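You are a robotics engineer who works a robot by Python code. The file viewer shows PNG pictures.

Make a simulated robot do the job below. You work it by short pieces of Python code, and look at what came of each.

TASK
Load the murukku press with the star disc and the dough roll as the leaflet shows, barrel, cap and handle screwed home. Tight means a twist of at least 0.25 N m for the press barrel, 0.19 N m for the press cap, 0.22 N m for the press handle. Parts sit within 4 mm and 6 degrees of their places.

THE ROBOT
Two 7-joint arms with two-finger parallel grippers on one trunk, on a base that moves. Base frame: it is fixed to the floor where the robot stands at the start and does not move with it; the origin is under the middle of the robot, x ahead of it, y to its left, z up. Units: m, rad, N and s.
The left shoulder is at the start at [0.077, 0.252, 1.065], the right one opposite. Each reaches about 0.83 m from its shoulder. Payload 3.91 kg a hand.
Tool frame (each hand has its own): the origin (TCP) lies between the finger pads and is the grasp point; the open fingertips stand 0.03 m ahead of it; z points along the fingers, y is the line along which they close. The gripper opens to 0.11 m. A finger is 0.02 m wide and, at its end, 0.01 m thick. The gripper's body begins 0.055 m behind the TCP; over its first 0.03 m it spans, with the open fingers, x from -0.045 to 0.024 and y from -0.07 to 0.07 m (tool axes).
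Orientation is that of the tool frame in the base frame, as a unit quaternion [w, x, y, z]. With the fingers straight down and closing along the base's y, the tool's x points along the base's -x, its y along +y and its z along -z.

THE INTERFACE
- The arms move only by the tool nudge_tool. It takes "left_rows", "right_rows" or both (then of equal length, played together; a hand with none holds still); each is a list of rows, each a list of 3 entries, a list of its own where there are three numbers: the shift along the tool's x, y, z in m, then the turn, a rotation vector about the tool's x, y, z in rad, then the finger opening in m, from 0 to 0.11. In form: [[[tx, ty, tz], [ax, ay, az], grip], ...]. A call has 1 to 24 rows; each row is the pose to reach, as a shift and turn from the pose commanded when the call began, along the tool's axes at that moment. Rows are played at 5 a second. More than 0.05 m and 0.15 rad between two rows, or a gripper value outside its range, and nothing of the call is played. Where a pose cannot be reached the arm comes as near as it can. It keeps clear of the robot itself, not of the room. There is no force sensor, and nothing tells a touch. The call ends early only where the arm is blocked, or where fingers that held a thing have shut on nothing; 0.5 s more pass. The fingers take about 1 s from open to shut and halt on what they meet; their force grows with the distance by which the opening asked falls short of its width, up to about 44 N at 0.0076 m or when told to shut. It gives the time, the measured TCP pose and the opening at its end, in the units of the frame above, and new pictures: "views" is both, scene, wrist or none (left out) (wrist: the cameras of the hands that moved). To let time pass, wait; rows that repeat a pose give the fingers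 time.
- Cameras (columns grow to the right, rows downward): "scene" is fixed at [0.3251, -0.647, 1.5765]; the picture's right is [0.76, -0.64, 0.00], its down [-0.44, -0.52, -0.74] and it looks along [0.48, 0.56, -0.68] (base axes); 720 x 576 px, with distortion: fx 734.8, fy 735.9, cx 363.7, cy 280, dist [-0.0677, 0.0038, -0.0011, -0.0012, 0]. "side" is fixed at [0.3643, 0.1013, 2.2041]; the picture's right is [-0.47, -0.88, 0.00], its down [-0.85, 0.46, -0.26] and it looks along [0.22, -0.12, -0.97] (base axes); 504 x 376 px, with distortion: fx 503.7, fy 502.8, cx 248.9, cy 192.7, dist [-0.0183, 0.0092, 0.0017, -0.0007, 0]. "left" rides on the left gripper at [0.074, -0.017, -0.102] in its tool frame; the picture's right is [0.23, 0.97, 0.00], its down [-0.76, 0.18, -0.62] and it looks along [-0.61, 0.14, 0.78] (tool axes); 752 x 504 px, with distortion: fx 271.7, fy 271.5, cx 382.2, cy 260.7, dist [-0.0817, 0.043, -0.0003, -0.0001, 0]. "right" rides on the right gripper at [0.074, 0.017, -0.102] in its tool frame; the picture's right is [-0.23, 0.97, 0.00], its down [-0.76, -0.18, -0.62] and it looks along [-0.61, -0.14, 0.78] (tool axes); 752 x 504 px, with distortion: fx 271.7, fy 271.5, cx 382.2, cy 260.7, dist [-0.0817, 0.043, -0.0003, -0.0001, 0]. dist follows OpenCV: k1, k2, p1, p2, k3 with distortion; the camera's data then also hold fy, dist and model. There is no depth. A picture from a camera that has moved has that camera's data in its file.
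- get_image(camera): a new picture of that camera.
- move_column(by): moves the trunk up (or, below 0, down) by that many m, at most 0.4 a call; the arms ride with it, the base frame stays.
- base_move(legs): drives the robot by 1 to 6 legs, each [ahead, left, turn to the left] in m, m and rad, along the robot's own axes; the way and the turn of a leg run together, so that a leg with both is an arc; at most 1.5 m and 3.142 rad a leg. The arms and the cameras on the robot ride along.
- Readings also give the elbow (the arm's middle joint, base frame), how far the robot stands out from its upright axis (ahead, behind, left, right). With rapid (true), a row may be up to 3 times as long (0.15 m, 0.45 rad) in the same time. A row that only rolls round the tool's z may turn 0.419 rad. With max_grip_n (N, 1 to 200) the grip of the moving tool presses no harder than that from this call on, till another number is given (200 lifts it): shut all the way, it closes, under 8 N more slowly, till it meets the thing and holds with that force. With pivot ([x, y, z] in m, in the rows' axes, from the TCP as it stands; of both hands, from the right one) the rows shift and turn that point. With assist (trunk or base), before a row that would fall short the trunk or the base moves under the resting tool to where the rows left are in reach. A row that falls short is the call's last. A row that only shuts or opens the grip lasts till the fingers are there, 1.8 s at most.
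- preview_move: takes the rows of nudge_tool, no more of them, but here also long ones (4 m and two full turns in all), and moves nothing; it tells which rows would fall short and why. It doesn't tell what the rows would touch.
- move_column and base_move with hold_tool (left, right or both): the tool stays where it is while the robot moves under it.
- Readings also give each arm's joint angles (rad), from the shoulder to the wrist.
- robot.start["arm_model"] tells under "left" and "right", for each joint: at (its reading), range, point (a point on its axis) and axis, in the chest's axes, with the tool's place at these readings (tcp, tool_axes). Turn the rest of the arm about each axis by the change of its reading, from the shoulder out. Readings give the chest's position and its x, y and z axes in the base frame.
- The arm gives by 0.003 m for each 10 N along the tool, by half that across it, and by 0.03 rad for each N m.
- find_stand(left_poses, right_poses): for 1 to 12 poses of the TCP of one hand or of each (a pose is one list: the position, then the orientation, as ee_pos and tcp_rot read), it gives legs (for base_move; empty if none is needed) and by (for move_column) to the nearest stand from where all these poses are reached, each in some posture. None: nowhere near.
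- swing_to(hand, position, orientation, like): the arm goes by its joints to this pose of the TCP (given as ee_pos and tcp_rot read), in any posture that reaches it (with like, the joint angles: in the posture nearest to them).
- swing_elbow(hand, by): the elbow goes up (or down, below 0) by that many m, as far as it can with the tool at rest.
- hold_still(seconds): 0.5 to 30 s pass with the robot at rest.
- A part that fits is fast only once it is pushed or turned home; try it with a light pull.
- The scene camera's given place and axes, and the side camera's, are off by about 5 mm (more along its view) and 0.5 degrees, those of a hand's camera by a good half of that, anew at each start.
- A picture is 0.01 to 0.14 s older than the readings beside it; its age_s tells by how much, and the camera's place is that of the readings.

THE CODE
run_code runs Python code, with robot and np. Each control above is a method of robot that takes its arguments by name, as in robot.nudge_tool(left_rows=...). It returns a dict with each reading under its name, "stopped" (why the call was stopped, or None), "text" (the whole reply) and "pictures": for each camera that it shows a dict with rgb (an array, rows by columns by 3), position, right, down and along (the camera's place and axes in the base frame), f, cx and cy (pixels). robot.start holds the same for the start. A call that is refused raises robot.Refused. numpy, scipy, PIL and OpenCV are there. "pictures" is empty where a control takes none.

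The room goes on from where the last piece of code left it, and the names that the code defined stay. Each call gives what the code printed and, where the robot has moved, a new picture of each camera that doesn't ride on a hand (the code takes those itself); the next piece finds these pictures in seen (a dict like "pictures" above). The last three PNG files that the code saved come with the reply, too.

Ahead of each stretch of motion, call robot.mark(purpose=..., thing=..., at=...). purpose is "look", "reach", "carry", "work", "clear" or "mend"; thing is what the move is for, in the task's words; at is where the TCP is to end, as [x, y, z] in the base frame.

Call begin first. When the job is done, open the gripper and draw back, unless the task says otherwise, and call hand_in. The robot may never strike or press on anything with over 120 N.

Request:
begin()

```text
The code runs in /workdir/runs/start0.
time_s: 0.0
left_ee_pos: [0.389, 0.1873, 1.094]
left_tcp_rot: [0.0, 0.0, 1.0, -0.001]
left_finger_gap: 0.11
left_joint angles: [2.391, 0.742, -1.145, 2.039, 2.051, -1.997, 1.445]
left_elbow: [0.3279, 0.4564, 1.1444]
right_ee_pos: [0.3357, -0.1431, 1.0983]
right_tcp_rot: [0.0, -0.001, 1.0, 0.0]
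right_finger_gap: 0.11
right_joint angles: [2.346, 0.585, -1.007, 2.145, -1.004, 2.011, -1.4]
right_elbow: [0.3566, -0.4158, 1.1434]
trunk travel left (down, up): [-0.328, 0.186]
robot x, y, heading: [0.0041, 0.0023, 0.001]
stands out: [0.437, 0.311, 0.531, 0.49]
chest position: [0.0595, 0.0004, 1.0753]
chest axes: [[0.8473, 0.0, -0.5312], [0.0, 1.0, 0.0], [0.5312, 0.0, 0.8473]]
at 0 s; pictures: scene, side
```

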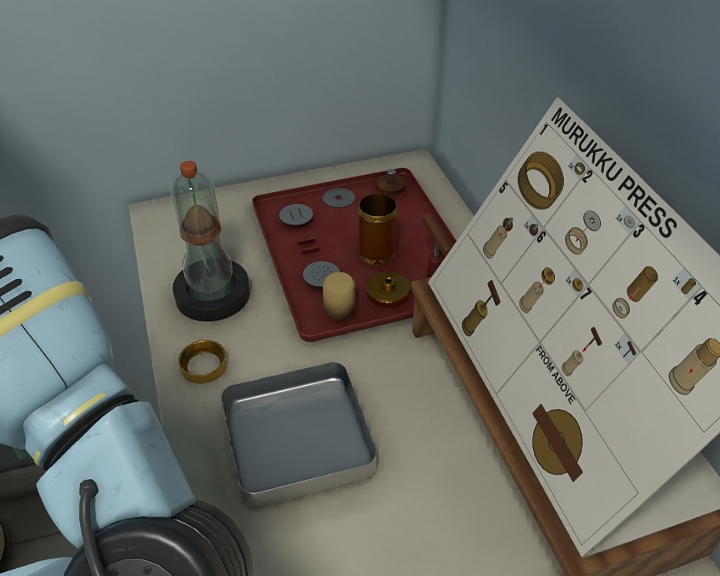

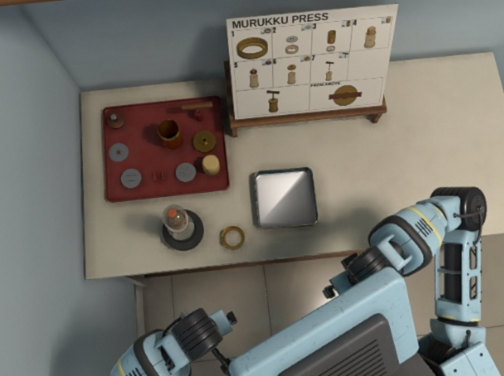

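```python
from PIL import Image
import cv2, json
def save(a,name,box=None,s=1):
    im=Image.fromarray(np.asarray(a))
    if box: im=im.crop(box)
    if s!=1: im=im.resize((int(im.width*s),int(im.height*s)),Image.LANCZOS)
    im.save(name)
print(robot.start.keys())
print(robot.start['text'])
P={}
for c in ['scene','side','left','right']:
    r=robot.get_image(camera=c)
    P[c]=r['pictures'][c]
    print(c,{k:v for k,v in P[c].items() if k!='rgb'})
save(P['scene']['rgb'],'a.png',(420,80,720,560),3)
save(P['scene']['rgb'],'b.png',(160,140,470,400),4)
save(P['left']['rgb'],'c.png',None,2)
print(robot.start['arm_model'])
```

```text
dict_keys(['stopped', 'text', 'time_s', 'left_ee_pos', 'left_tcp_rot', 'left_finger_gap', 'left_joint angles', 'left_elbow', 'right_ee_pos', 'right_tcp_rot', 'right_finger_gap', 'right_joint angles', 'right_elbow', 'trunk travel left (down, up)', 'robot x, y, heading', 'stands out', 'chest position', 'chest axes', 'pictures', 'arm_model'])
time_s: 0.0
left_ee_pos: [0.389, 0.1873, 1.094]
left_tcp_rot: [0.0, 0.0, 1.0, -0.001]
left_finger_gap: 0.11
left_joint angles: [2.391, 0.742, -1.145, 2.039, 2.051, -1.997, 1.445]
left_elbow: [0.3279, 0.4564, 1.1444]
right_ee_pos: [0.3357, -0.1431, 1.0983]
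right_tcp_rot: [0.0, -0.001, 1.0, 0.0]
right_finger_gap: 0.11
right_joint angles: [2.346, 0.585, -1.007, 2.145, -1.004, 2.011, -1.4]
right_elbow: [0.3566, -0.4158, 1.1434]
trunk travel left (down, up): [-0.328, 0.186]
robot x, y, heading: [0.0041, 0.0023, 0.001]
stands out: [0.437, 0.311, 0.531, 0.49]
chest position: [0.0595, 0.0004, 1.0753]
chest axes: [[0.8473, 0.0, -0.5312], [0.0, 1.0, 0.0], [0.5312, 0.0, 0.8473]]
scene {'position': array([ 0.3251, -0.647 ,  1.5765]), 'right': array([ 0.7646, -0.6446,  0.    ]), 'down': array([-0.4355, -0.5166, -0.7372]), 'along': array([ 0.4752,  0.5636, -0.6757]), 'f': 734.8, 'cx': 363.7, 'cy': 280.0, 'fy': 735.9, 'dist': array([-0.0677,  0.0038, -0.0011, -0.0012,  0.    ]), 'model': 'radial', 'age_s': 0.032}
side {'position': array([0.3643, 0.1013, 2.2041]), 'right': array([-0.4746, -0.8802,  0.    ]), 'down': array([-0.851 ,  0.4589, -0.2554]), 'along': array([ 0.2248, -0.1212, -0.9668]), 'f': 503.7, 'cx': 248.9, 'cy': 192.7, 'fy': 502.8, 'dist': array([-0.0183,  0.0092,  0.0017, -0.0007,  0.    ]), 'model': 'radial', 'age_s': 0.032}
left {'position': array([0.3161, 0.1706, 1.197 ]), 'right': array([-0.2262,  0.9741, -0.0015]), 'down': array([0.7619, 0.1778, 0.6228]), 'along': array([ 0.6069,  0.1397, -0.7823]), 'f': 271.7, 'cx': 382.2, 'cy': 260.7, 'fy': 271.5, 'dist': array([-0.0817,  0.043 , -0.0003, -0.0001,  0.    ]), 'model': 'radial', 'age_s': 0.036}
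right {'position': array([ 0.2623, -0.1257,  1.2005]), 'right': array([2.268e-01, 9.739e-01, 5.000e-04]), 'down': array([ 0.7605, -0.1775,  0.6246]), 'along': array([ 0.6084, -0.1413, -0.7809]), 'f': 271.7, 'cx': 382.2, 'cy': 260.7, 'fy': 271.5, 'dist': array([-0.0817,  0.043 , -0.0003, -0.0001,  0.    ]), 'model': 'radial', 'age_s': 0.05}
{'left': {'at': [2.39128, 0.74194, -1.14424, 2.03837, 2.05146, -1.99613, 1.44478], 'range': [[-1.15192, 2.96706], [-0.40143, 2.56563], [-2.56563, 2.56563], [0.03491, 2.51327], [-2.86234, 2.86234], [-2.00713, 2.00713], [-3.00197, 3.00197]], 'point': [[0.02, 0.182, 0.0], [0.02, 0.252, 0.0], [0.0702, 0.3195, 0.0538], [0.1908, 0.4568, 0.2014], [0.1938, 0.3769, 0.2661], [0.1682, 0.1882, 0.3519], [0.1975, 0.1882, 0.3053]], 'axis': [[0.0, -1.0, 0.0], [-0.7315, 0.0, 0.6818], [-0.5026, -0.6757, -0.5392], [0.8566, -0.305, -0.4162], [0.1223, 0.9036, -0.4104], [-0.8405, -0.1256, -0.527], [-0.5312, 0.0, 0.8472]], 'slides': [False, False, False, False, False, False, False], 'tcp': [0.2692, 0.1882, 0.1909], 'tool_axes': [[-0.8472, 0.0001, -0.5312], [0.0001, 1.0, 0.0], [0.5312, 0.0, -0.8472]]}, 'right': {'at': [2.34537, 0.58469, -1.0074, 2.14449, -1.00374, 2.00992, -1.39888], 'range': [[-1.15192, 2.96706], [-0.40143, 2.56563], [-2.56563, 2.56563], [0.03491, 2.51327], [-2.86234, 2.86234], [-2.00713, 2.00713], [-3.00197, 3.00197]], 'point': [[0.02, -0.182, 0.0], [0.02, -0.252, 0.0], [0.0795, -0.3071, 0.0582], [0.2171, -0.4145, 0.2153], [0.1964, -0.3293, 0.2689], [0.1218, -0.143, 0.327], [0.151, -0.143, 0.2804]], 'axis': [[0.0, -1.0, 0.0], [0.6994, 0.0, -0.7147], [0.596, -0.5519, 0.5832], [-0.802, -0.4453, 0.3981], [-0.3571, 0.8917, 0.2781], [-0.8347, -0.171, -0.5235], [0.5313, 0.0001, -0.8472]], 'slides': [False, False, False, False, False, False, False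], 'tcp': [0.2228, -0.143, 0.166], 'tool_axes': [[-0.8472, 0.0, -0.5313], [-0.0001, 1.0, 0.0001], [0.5313, 0.0001, -0.8472]]}}
at 0 s; pictures: a.png, b.png, c.png
```

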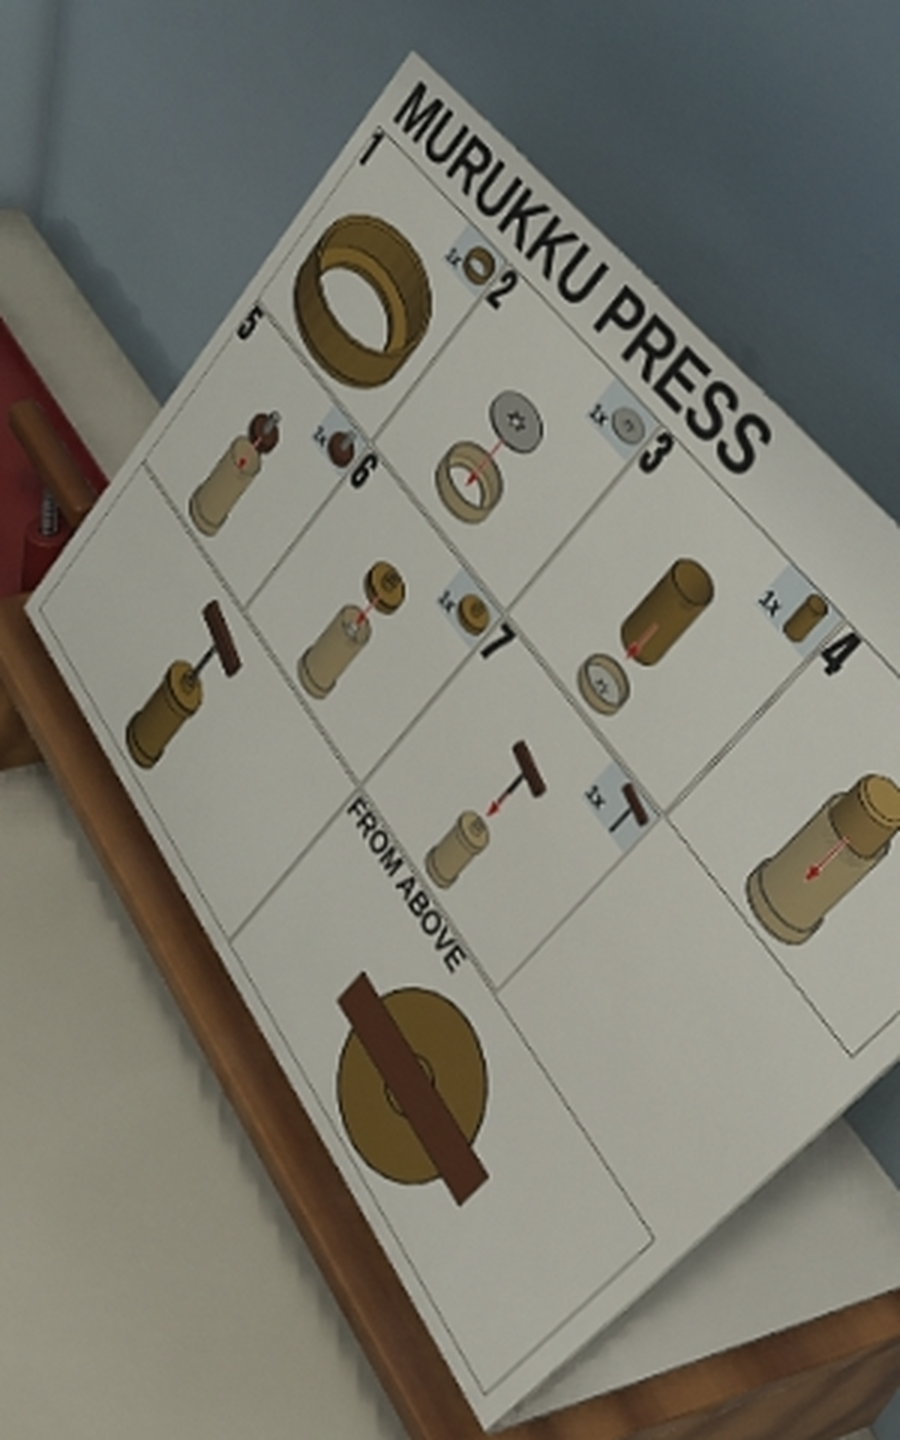

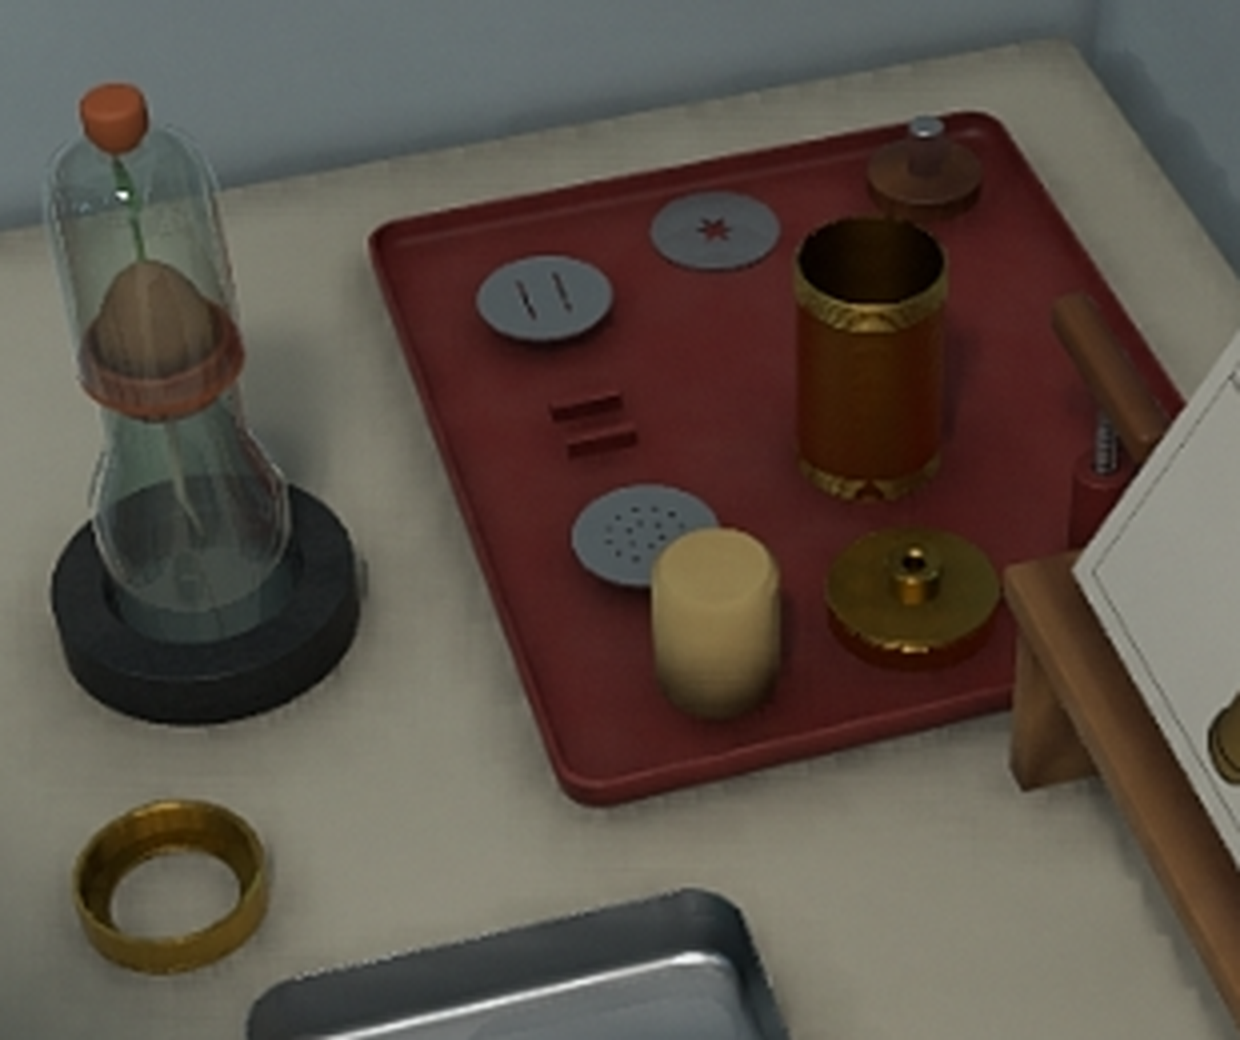

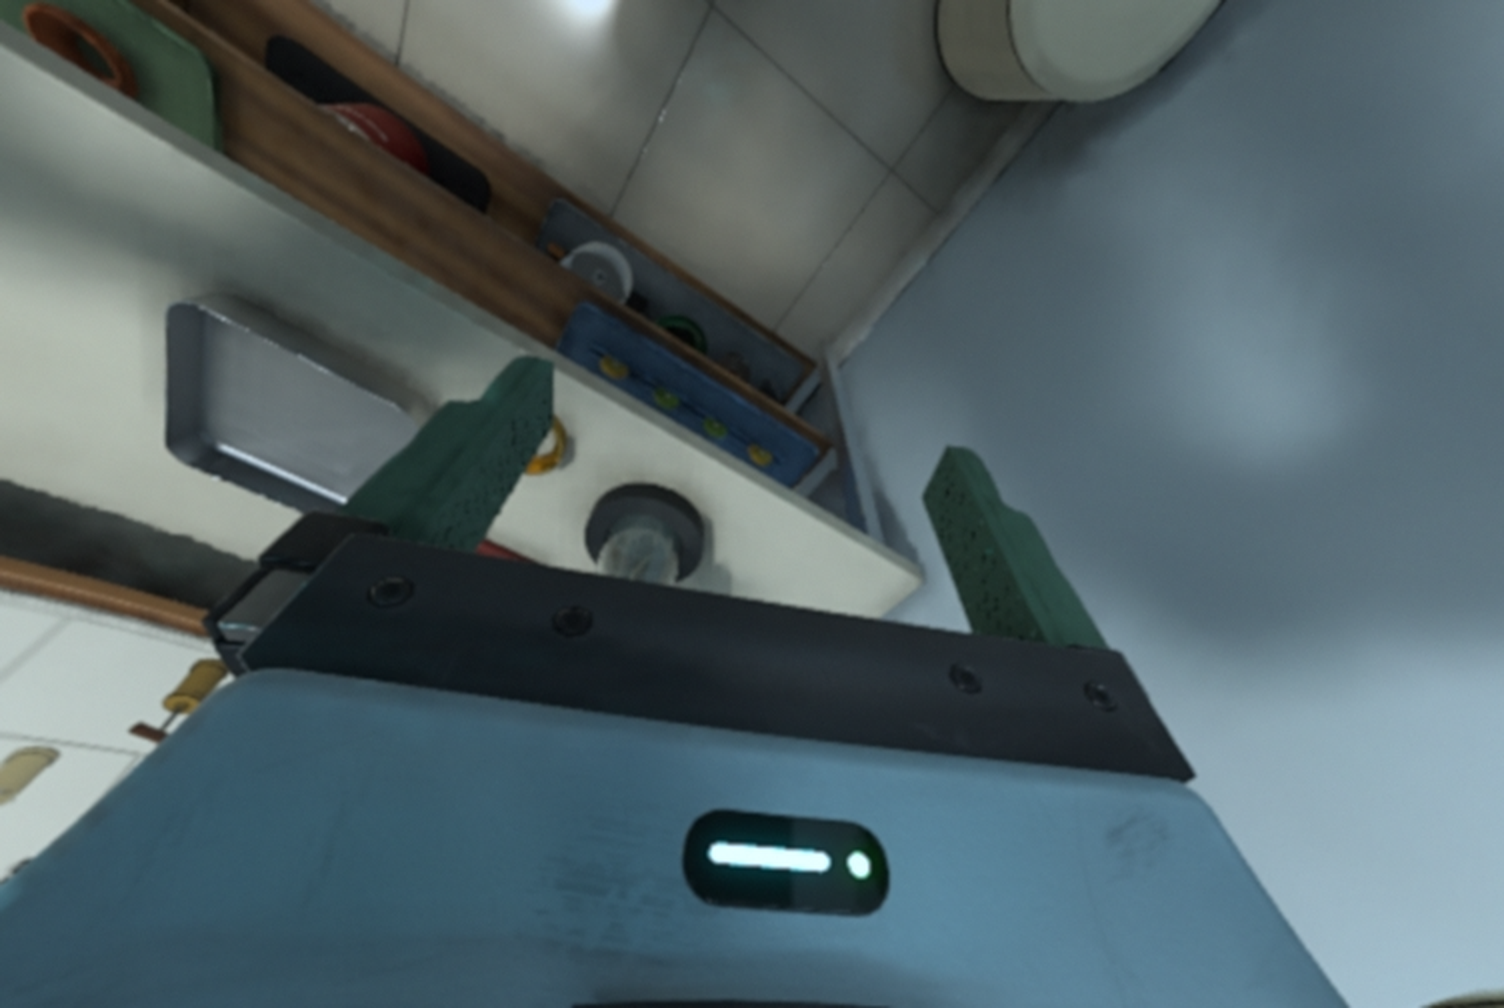

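```python
def avg(c,n=8):
    L=[robot.get_image(camera=c)['pictures'][c] for i in range(n)]
    p=dict(L[-1]); p['rgb']=np.mean([l['rgb'].astype(float) for l in L],0).round().astype(np.uint8); return p
for c in ['scene','side','left','right']: P[c]=avg(c)
P0=dict(P)
save(P['side']['rgb'],'a.png',(70,70,340,290),5)
src=np.float32([[557.5,97],[800,325],[584,555],[428,281]])
# 4 points of inner frame
src=np.float32([[546,123],[704,431.5],[582,544.5],[433.5,283]])
save(P['side']['rgb'],'b.png',(215,0,410,135),7)
save(P['right']['rgb'],'c.png',None,2)
print(robot.get_image(camera='side')['time_s'] if 'time_s' in robot.get_image(camera='side') else None)
```

```text
None
at 0 s; pictures: a.png, b.png, c.png
```

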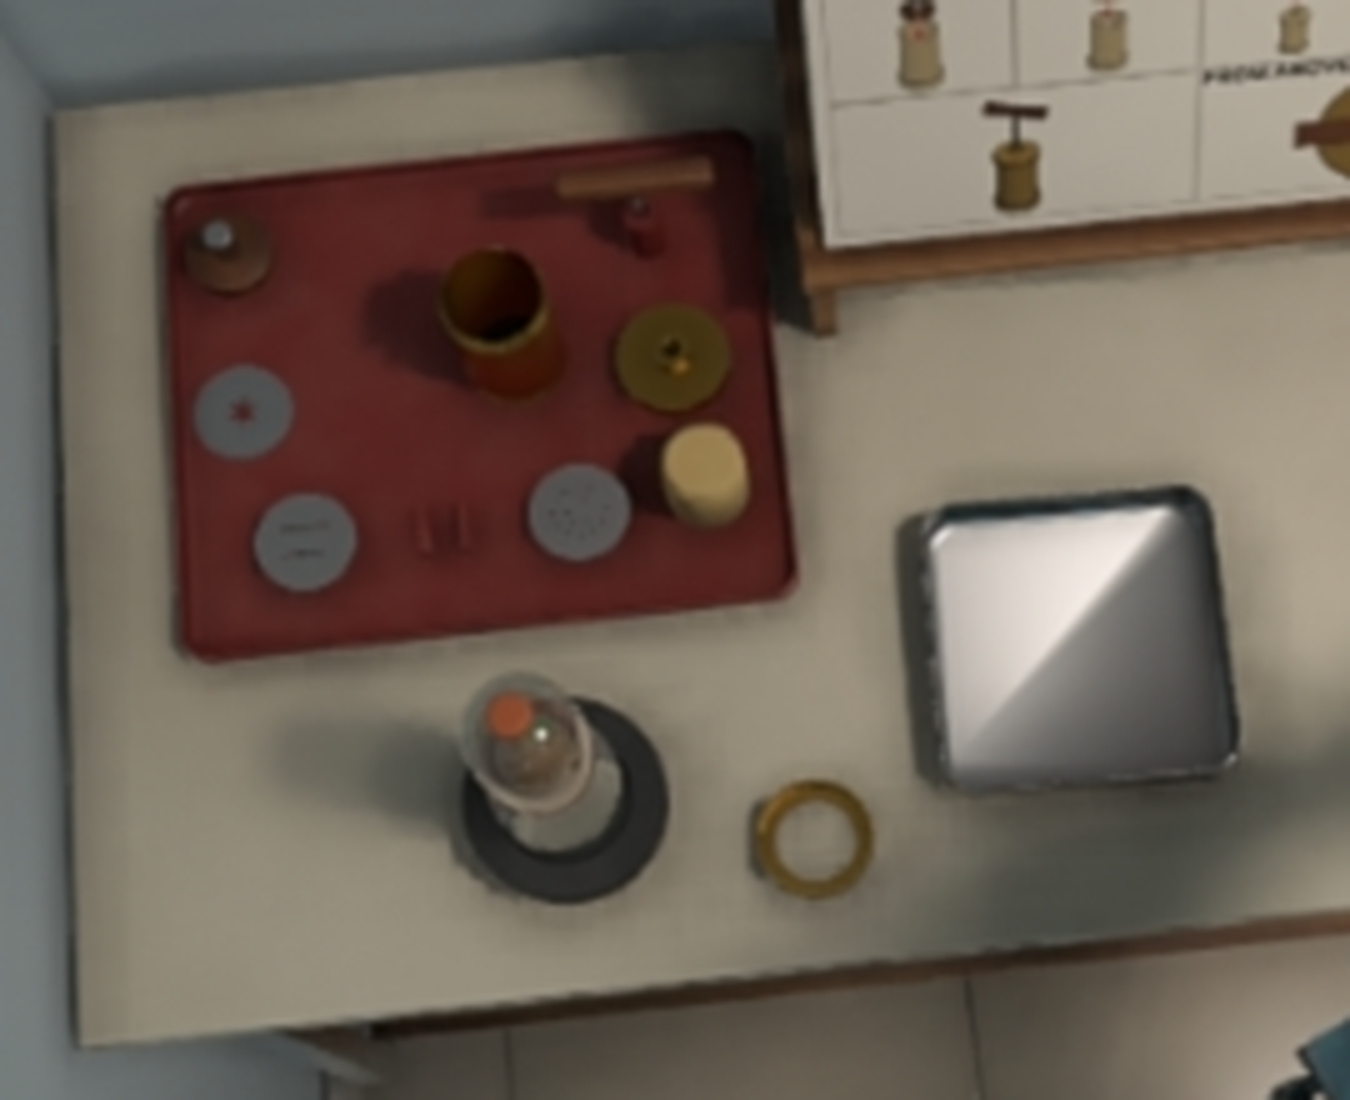

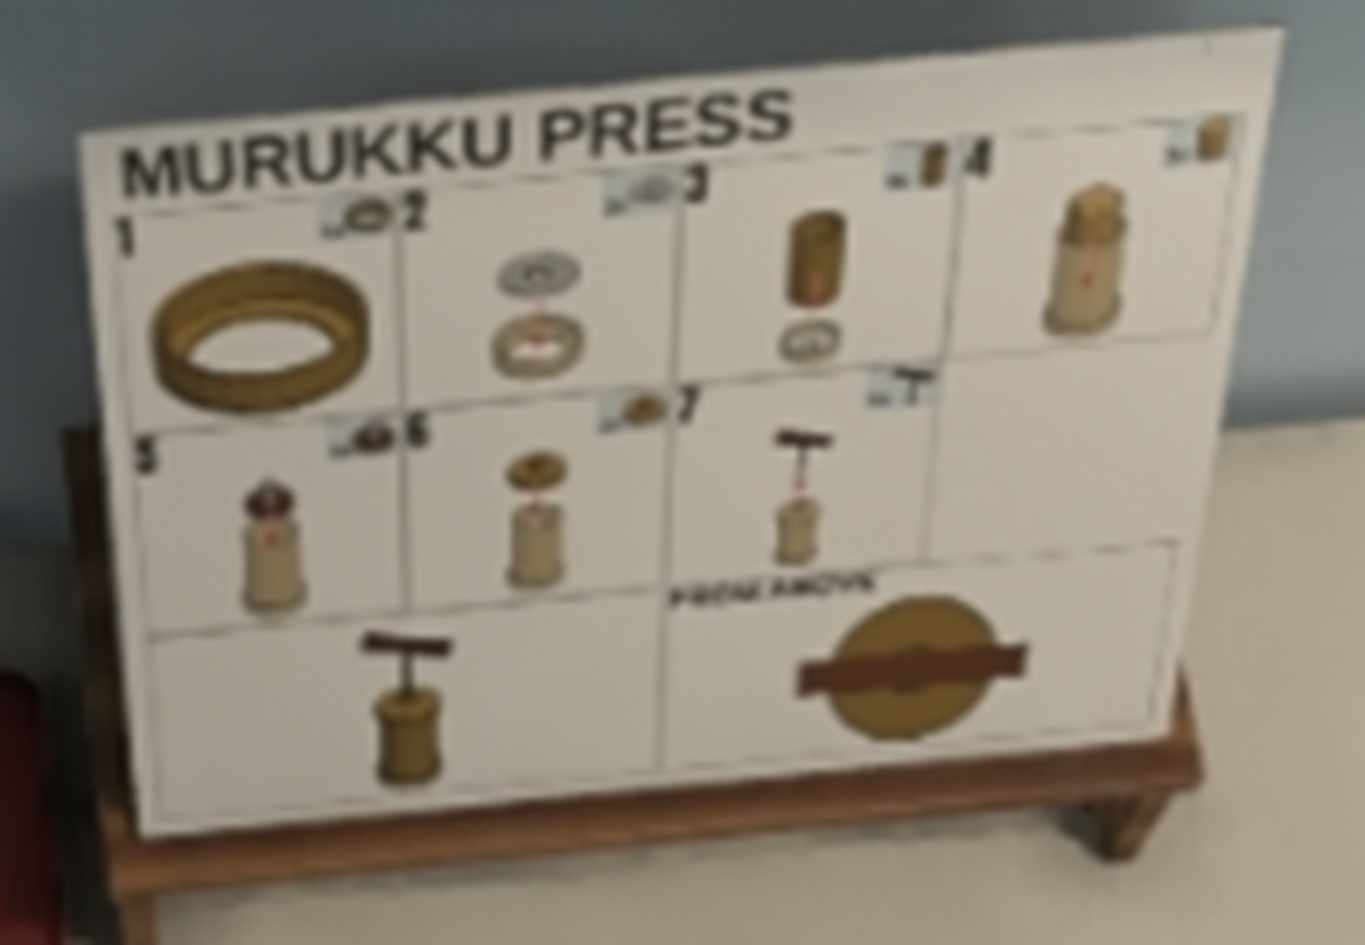

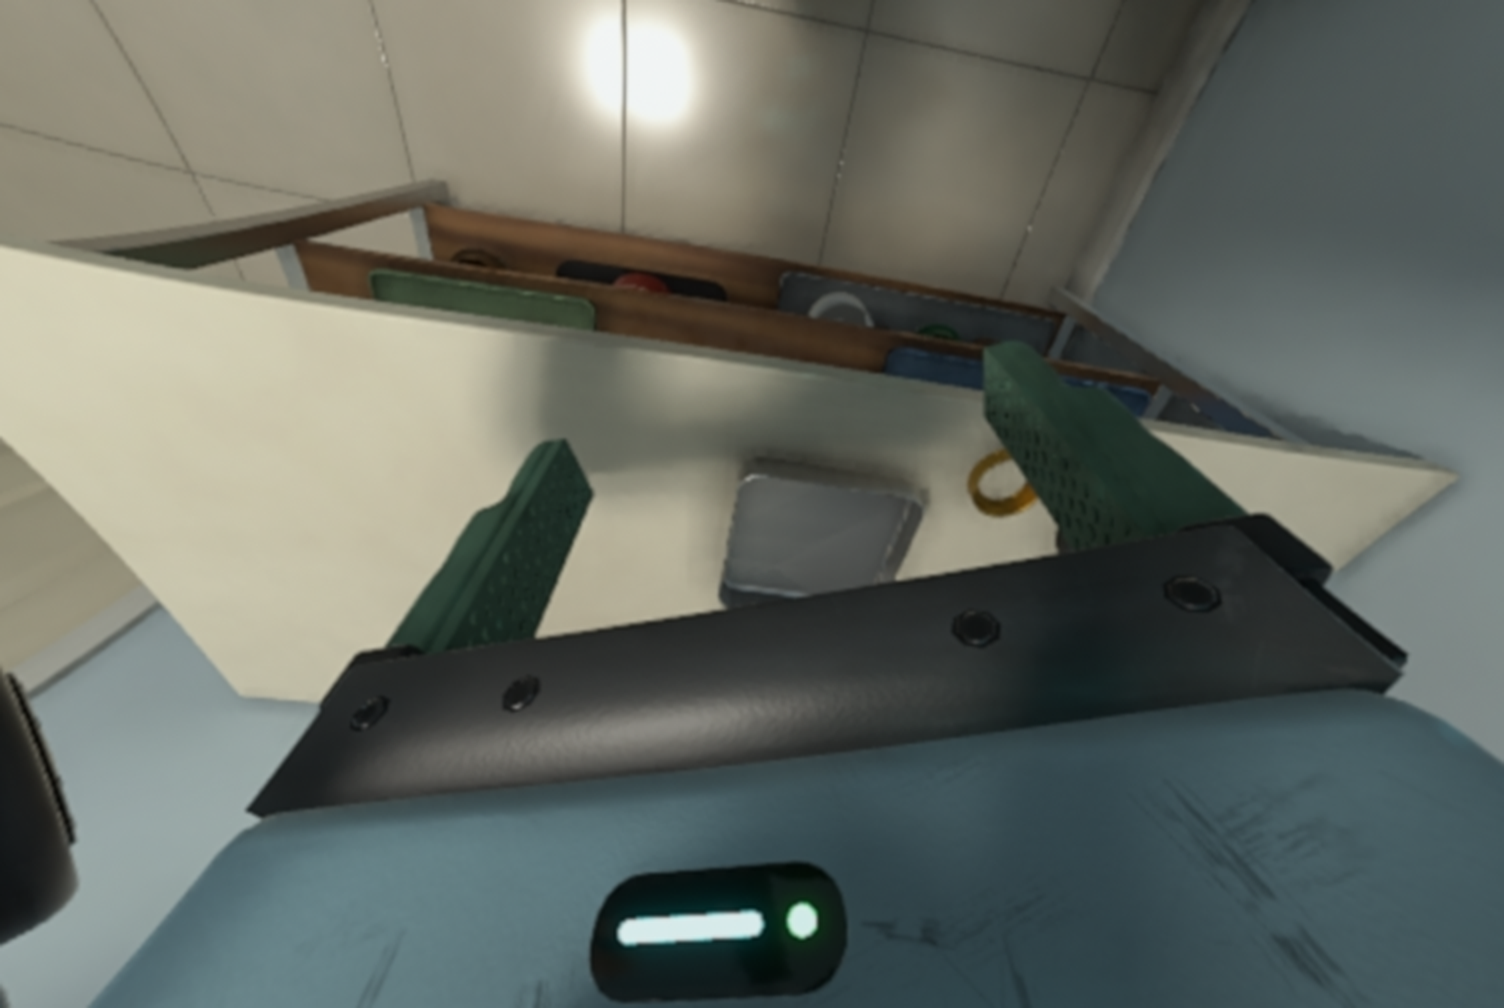

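```python
from scipy.spatial.transform import Rotation as Rot
from scipy.optimize import least_squares
def KD(p): return np.array([[p['f'],0,p['cx']],[0,p.get('fy',p['f']),p['cy']],[0,0,1]]),np.array(p['dist'],float)
def Rc(p): return np.array([p['right'],p['down'],p['along']],float)
def ray(p,uv):
    K,D=KD(p)
    n=cv2.undistortPointsIter(np.array([[uv]],float),K,D,None,None,(cv2.TERM_CRITERIA_COUNT|cv2.TERM_CRITERIA_EPS,100,1e-9))[0,0]
    d=Rc(p).T@np.array([n[0],n[1],1]); return np.array(p['position'],float),d/np.linalg.norm(d)
def proj(p,X):
    X=np.atleast_2d(np.array(X,float)); K,D=KD(p)
    Y=(X-p['position'])@Rc(p).T
    uv,_=cv2.projectPoints(Y,np.zeros(3),np.zeros(3),K,D); return uv[:,0]
def onz(p,uv,z):
    o,d=ray(p,uv); return o+d*(z-o[2])/d[2]
def tri(*a):
    A=np.zeros((3,3));b=np.zeros(3);R=[ray(p,uv) for p,uv in a]
    for o,d in R:
        M=np.eye(3)-np.outer(d,d);A+=M;b+=M@o
    X=np.linalg.solve(A,b)
    return X,[round(float(np.linalg.norm(np.cross(X-o,d))),4) for o,d in R]
np.set_printoptions(precision=4,suppress=True,linewidth=160)
sc=lambda x,y:(160+(x+.5)/4-.5,140+(y+.5)/4-.5)
sd=lambda x,y:(70+(x+.5)/5-.5,70+(y+.5)/5-.5)
pts={'star':((715,231),(243,412)),'slot':((545,298),(305,541)),'holes':((645,536),(579,512)),'piston top':((926,127),(217,235)),
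'barrel top':((871,260),(494,298)),'cap top':((914,561),(671,349)),'dough top':((715,566),(704,464)),'ring top':((170,870),(814,838)),'bottle top':((113,103),(509,713)),
'tray c1':((372,237),(190,655)),'tray c2':((578,795),(792,590)),'tray c3':((993,115),(166,192)),'table corner far':((1065,40),(55,113)),'handle end':((1068,305),(558,185))}
for k,(a,b) in pts.items():
    print(k,*tri((P['scene'],sc(*a)),(P['side'],sd(*b))))
print('corner near',tri((P['scene'],(130,204)),(P['side'],sd(80,1045)),(P['left'],(461,287)),(P['right'],(728,238))))
print('corner near',tri((P['scene'],(130,204)),(P['side'],sd(80,1045))))
print('corner near',tri((P['left'],(461,287)),(P['right'],(728,238))))
save(P['scene']['rgb'],'a.png',(270,160,450,330),8)
save(P['side']['rgb'],'b.png',None,3)
```

```text
star [0.9863 0.2065 0.7906] [0.0012, 0.0012]
slot [0.8928 0.2072 0.7985] [0.0015, 0.0015]
holes [0.8333 0.0589 0.7963] [0.0017, 0.0017]
piston top [1.0811 0.1715 0.8233] [0.0007, 0.0007]
barrel top [0.9392 0.0473 0.8872] [0.0006, 0.0006]
cap top [ 0.8931 -0.0332  0.8117] [0.0011, 0.0011]
dough top [ 0.8099 -0.015   0.8453] [0.0006, 0.0006]
ring top [0.5972 0.028  0.7959] [0.002, 0.002]
bottle top [0.6818 0.1405 1.0245] [0.0023, 0.0023]
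tray c1 [0.8617 0.2946 0.7974] [0.0021, 0.0021]
tray c2 [ 0.7341 -0.0293  0.7875] [0.0021, 0.0021]
tray c3 [1.1372 0.1879 0.7962] [0.0008, 0.0008]
table corner far [1.2249 0.228  0.7829] [0.0003, 0.0003]
handle end [ 0.9873 -0.0152  0.8785] [0.0012, 0.0012]
corner near (array([0.6882, 0.4425, 0.7766]), [0.0065, 0.0059, 0.0142, 0.0061])
corner near (array([0.6912, 0.4429, 0.7836]), [0.0012, 0.0012])
corner near (array([0.6561, 0.412 , 0.8037]), [0.0038, 0.0038])
at 0 s; pictures: a.png, b.png
```

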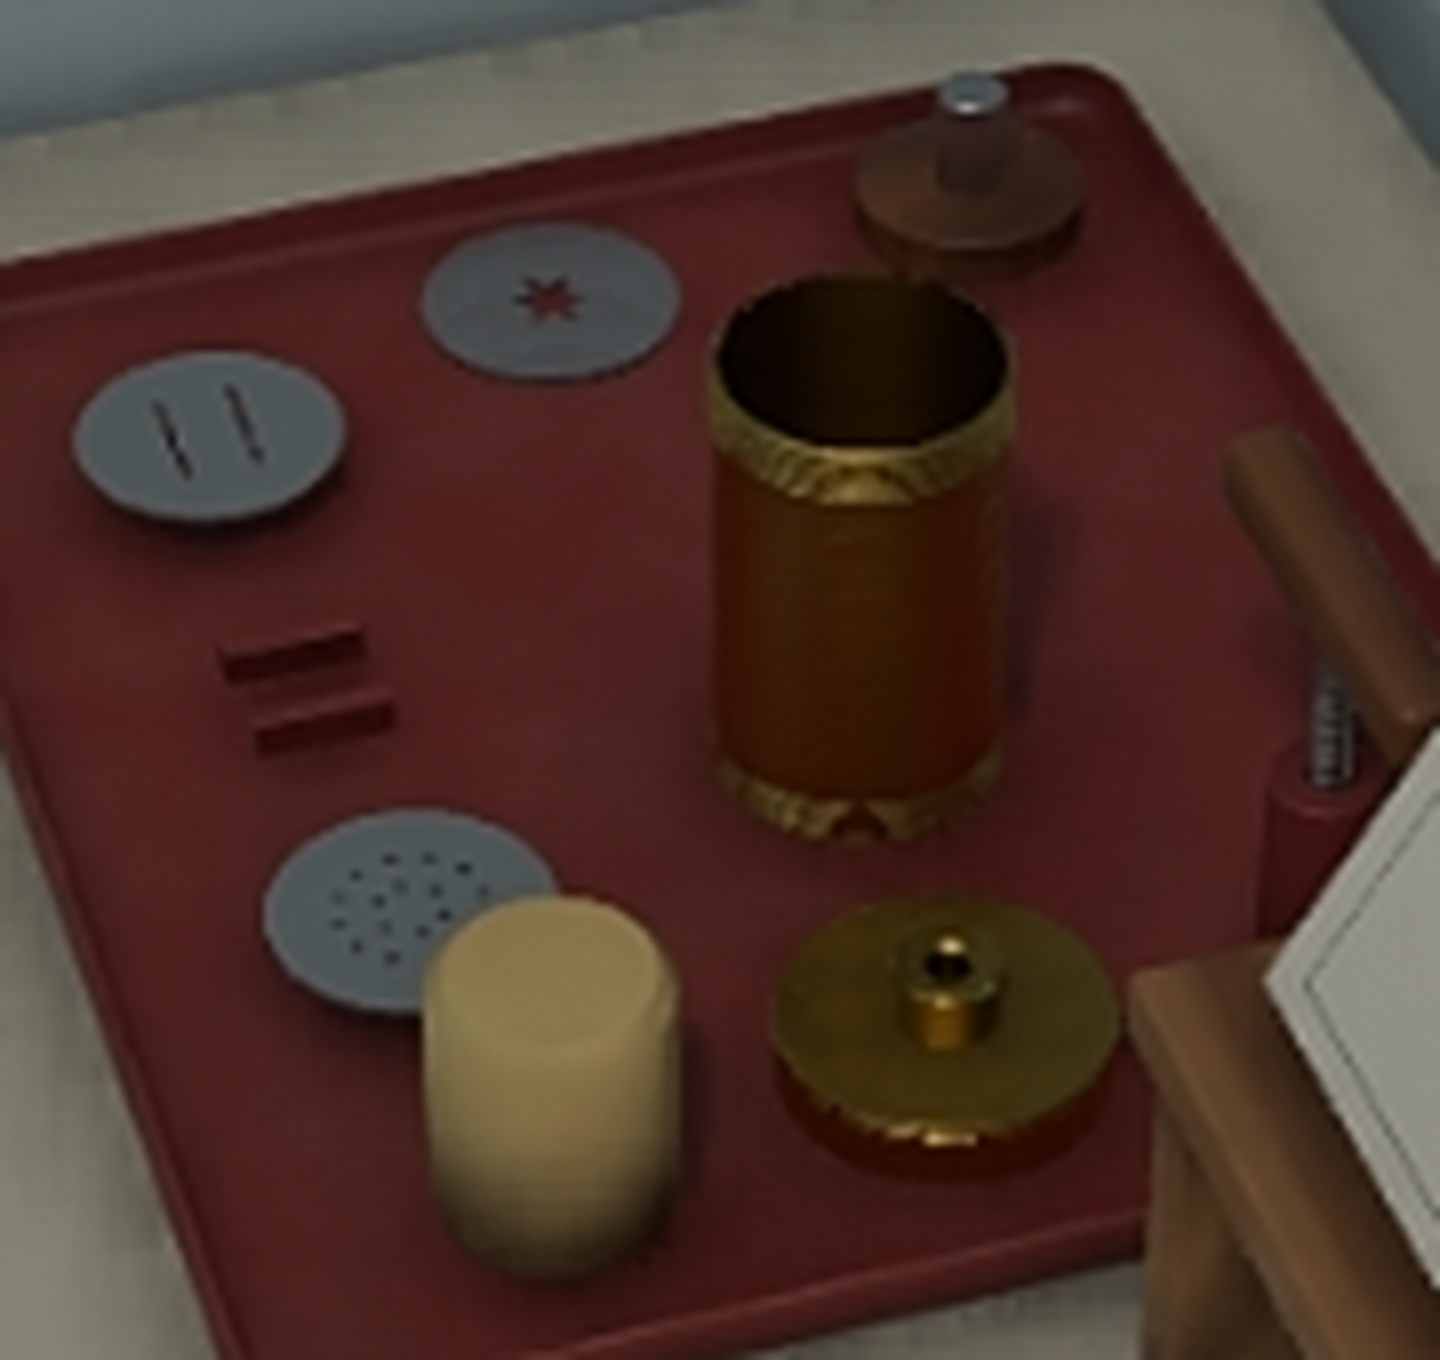

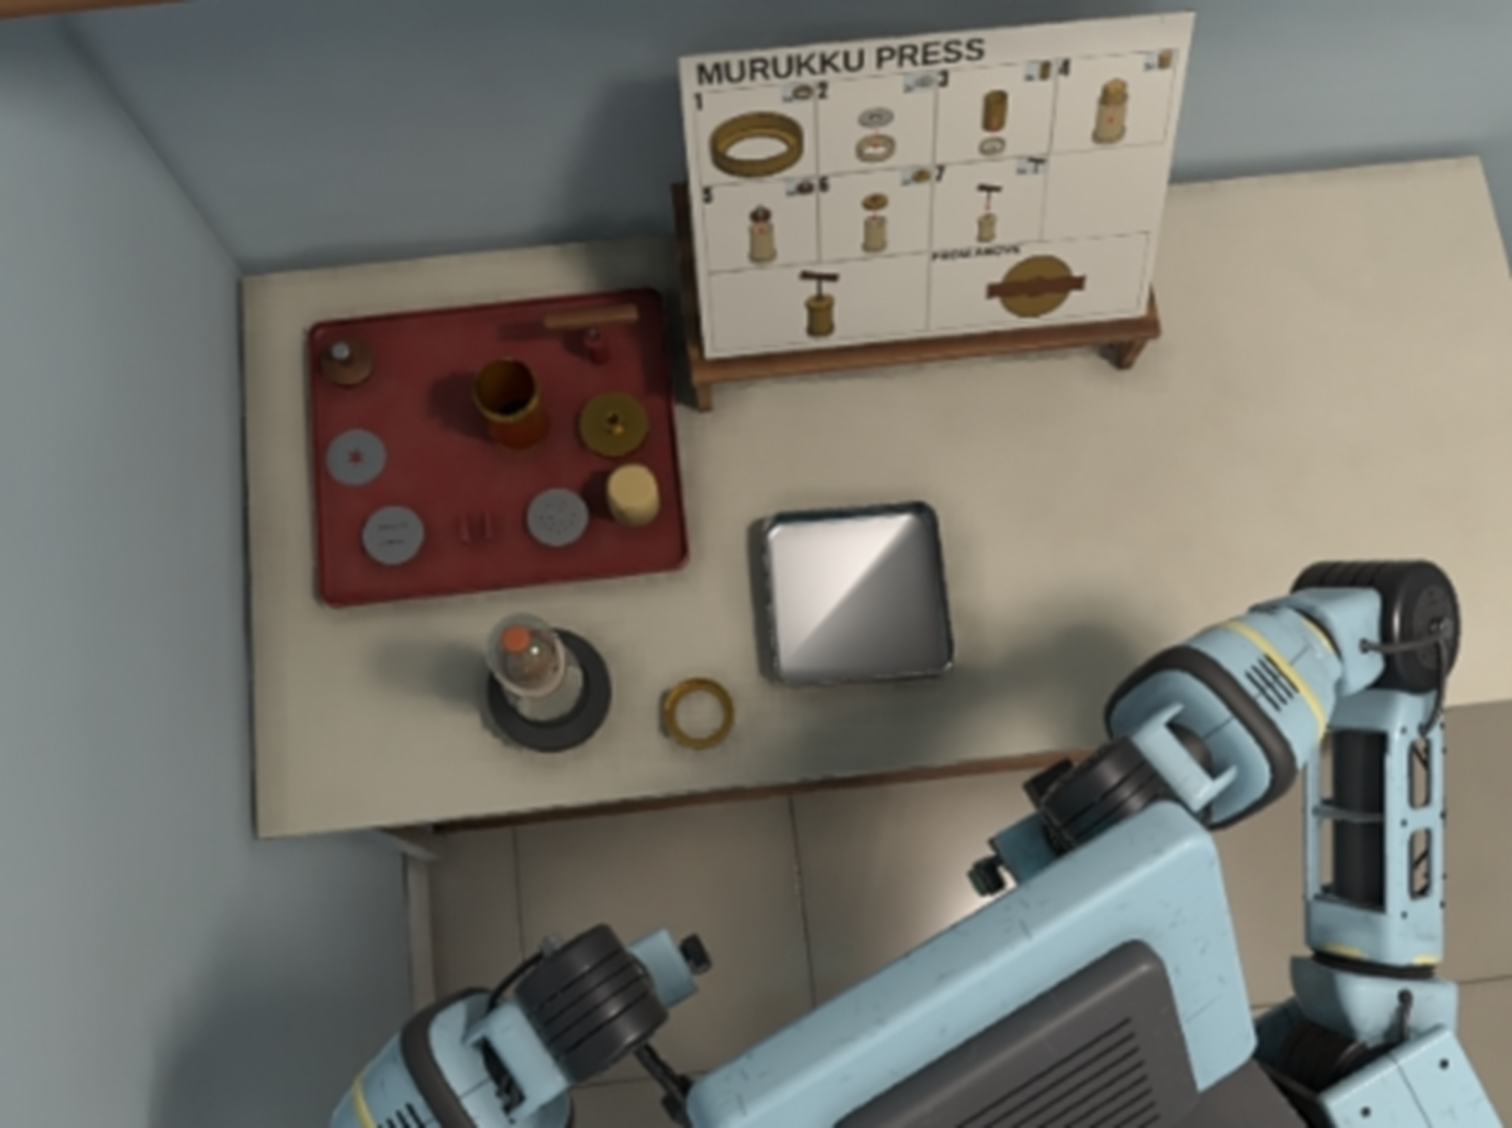

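```python
for c in ['left','right']:
    for uv in [(0,0),(188,0),(376,0),(560,0),(751,0)]:
        print(c,uv,onz(P[c],uv,0),onz(P[c],uv,0.3))
ZT=0.781
for uv in [(258,837),(800,785),(1100,750),(1500,703),(243,277),(1478,157)]:
    print(uv,onz(P['side'],(uv[0]/3-.33,uv[1]/3-.33),ZT))
print('wall/floor left cam',[onz(P['left'],(x/2,y/2),0) for x,y in [(830,350),(935,212),(1040,103)]])
print('bin',[onz(P['left'],(x/2,y/2),0) for x,y in [(938,30),(975,95)]])
def q2R(q): return Rot.from_quat([q[1],q[2],q[3],q[0]]).as_matrix()
def R2q(R):
    q=Rot.from_matrix(R).as_quat(); return [q[3],q[0],q[1],q[2]]
Rz=lambda a:Rot.from_rotvec([0,0,a]).as_matrix()
Ry=lambda a:Rot.from_rotvec([0,a,0]).as_matrix()
Rx=lambda a:Rot.from_rotvec([a,0,0]).as_matrix()
RD=np.diag([-1.,1,-1])
def down(yaw): return Rz(yaw)@RD
TH=np.radians(-21.9)
for nm,p in dict(star=[.986,.2065,.82],piston=[1.081,.1715,.835],barrel=[.939,.047,.88],ring=[.597,.028,.83],handle=[.97,-.055,.885]).items():
    r=robot.find_stand(left_poses=[p+R2q(down(TH))]); print(nm,r)
    r=robot.find_stand(right_poses=[p+R2q(down(TH))]); print(nm,'R',r)
print(robot.preview_move(left_rows=[[[-0.2,-0.15,0.2],[0,0,0],0.11]]))
print(robot.preview_move(left_rows=[[[-0.6,0,0.27],[0,0,0],0.11]]))
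print({k:v for k,v in robot.start.items() if k not in('pictures','arm_model','text')})
```

```text
left (0, 0) [ 0.5136 -0.992   0.    ] [ 0.4641 -0.7006  0.3   ]
left (188, 0) [ 0.3357 -0.4726 -0.    ] [ 0.3308 -0.3114  0.3   ]
left (376, 0) [0.1898 0.1188 0.    ] [0.2215 0.1318 0.3   ]
left (560, 0) [0.0609 0.7015 0.    ] [0.1249 0.5684 0.3   ]
left (751, 0) [-0.0149  1.2598  0.    ] [0.0681 0.9868 0.3   ]
right (0, 0) [-0.0704 -1.2553  0.    ] [ 0.0127 -0.973   0.3   ]
right (188, 0) [-0.0011 -0.7107  0.    ] [ 0.0647 -0.5645  0.3   ]
right (376, 0) [ 0.129  -0.1147  0.    ] [ 0.1623 -0.1175  0.3   ]
right (560, 0) [0.2708 0.4671 0.    ] [0.2687 0.319  0.3   ]
right (751, 0) [0.45   1.0046 0.    ] [0.4031 0.7222 0.3   ]
(258, 837) [0.6928 0.4432 0.781 ]
(800, 785) [ 0.4953 -0.0252  0.781 ]
(1100, 750) [ 0.3894 -0.2913  0.781 ]
(1500, 703) [ 0.2455 -0.6535  0.781 ]
(243, 277) [1.2268 0.2276 0.781 ]
(1478, 157) [ 0.7364 -0.9788  0.781 ]
wall/floor left cam [array([0.7271, 0.4168, 0.    ]), array([0.4073, 0.5357, 0.    ]), array([0.2015, 0.6479, 0.    ])]
bin [array([0.1544, 0.4296, 0.    ]), array([0.218 , 0.5295, 0.    ])]
star {'stopped': None, 'text': 'legs: [[0.3, 0.15, 0.0], [0.0, 0.0, -0.524]]\nby: 0.0', 'legs': [[0.3, 0.15, 0.0], [0.0, 0.0, -0.524]], 'by': 0.0, 'pictures': {}}
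star R {'stopped': None, 'text': 'legs: [[0.3, 0.15, 0.0], [0.0, 0.0, 0.524]]\nby: -0.1', 'legs': [[0.3, 0.15, 0.0], [0.0, 0.0, 0.524]], 'by': -0.1, 'pictures': {}}
piston {'stopped': None, 'text': 'legs: [[0.3, 0.15, 0.0], [0.0, 0.0, -1.047]]\nby: -0.1', 'legs': [[0.3, 0.15, 0.0], [0.0, 0.0, -1.047]], 'by': -0.1, 'pictures': {}}
piston R {'stopped': None, 'text': 'legs: [[0.3, 0.15, 0.0], [0.0, 0.0, 1.047]]\nby: -0.1', 'legs': [[0.3, 0.15, 0.0], [0.0, 0.0, 1.047]], 'by': -0.1, 'pictures': {}}
barrel {'stopped': None, 'text': 'legs: [[0.225, 0.0, 0.0], [0.0, 0.0, -0.524]]\nby: -0.1', 'legs': [[0.225, 0.0, 0.0], [0.0, 0.0, -0.524]], 'by': -0.1, 'pictures': {}}
barrel R {'stopped': None, 'text': 'legs: [[0.3, 0.15, 0.0], [0.0, 0.0, 0.262]]\nby: 0.0', 'legs': [[0.3, 0.15, 0.0], [0.0, 0.0, 0.262]], 'by': 0.0, 'pictures': {}}
ring {'stopped': None, 'text': 'legs: [[0.075, 0.0, 0.0]]\nby: 0.0', 'legs': [[0.075, 0.0, 0.0]], 'by': 0.0, 'pictures': {}}
ring R {'stopped': None, 'text': 'legs: [[0.075, 0.0, 0.0]]\nby: -0.1', 'legs': [[0.075, 0.0, 0.0]], 'by': -0.1, 'pictures': {}}
handle {'stopped': None, 'text': 'legs: [[0.225, 0.0, 0.0], [0.0, 0.0, -1.047]]\nby: 0.0', 'legs': [[0.225, 0.0, 0.0], [0.0, 0.0, -1.047]], 'by': 0.0, 'pictures': {}}
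handle R {'stopped': None, 'text': 'legs: [[0.3, 0.15, 0.0], [0.0, 0.0, 0.524]]\nby: 0.0', 'legs': [[0.3, 0.15, 0.0], [0.0, 0.0, 0.524]], 'by': 0.0, 'pictures': {}}
{'stopped': None, 'text': 'every row is in reach', 'every row is in reach': '', 'pictures': {}}
{'stopped': None, 'text': 'left hand would fall short: row 1 (row 1: the arm is stretched; short by 0.304 m and 0.0 rad; no clear posture reaches the last pose from here; it does with the base 0.3 m ahead and 0.0 to the left and the trunk moved by -0.15; with assist the robot looks for a place from which the rows are in reach)', 'left hand would fall short': 'row 1 (row 1: the arm is stretched; short by 0.304 m and 0.0 rad; no clear posture reaches the last pose from here; it does with the base 0.3 m ahead and 0.0 to the left and the trunk moved by -0.15; with assist the robot looks for a place from which the rows are in reach)', 'pictures': {}}
{'stopped': None, 'time_s': 0.0, 'left_ee_pos': [0.389, 0.1873, 1.094], 'left_tcp_rot': [0.0, 0.0, 1.0, -0.001], 'left_finger_gap': 0.11, 'left_joint angles': [2.391, 0.742, -1.145, 2.039, 2.051, -1.997, 1.445], 'left_elbow': [0.3279, 0.4564, 1.1444], 'right_ee_pos': [0.3357, -0.1431, 1.0983], 'right_tcp_rot': [0.0, -0.001, 1.0, 0.0], 'right_finger_gap': 0.11, 'right_joint angles': [2.346, 0.585, -1.007, 2.145, -1.004, 2.011, -1.4], 'right_elbow': [0.3566, -0.4158, 1.1434], 'trunk travel left (down, up)': [-0.328, 0.186], 'robot x, y, heading': [0.0041, 0.0023, 0.001], 'stands out': [0.437, 0.311, 0.531, 0.49], 'chest position': [0.0595, 0.0004, 1.0753], 'chest axes': [[0.8473, 0.0, -0.5312], [0.0, 1.0, 0.0], [0.5312, 0.0, 0.8473]]}
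at 0 s; pictures: scene, side
```

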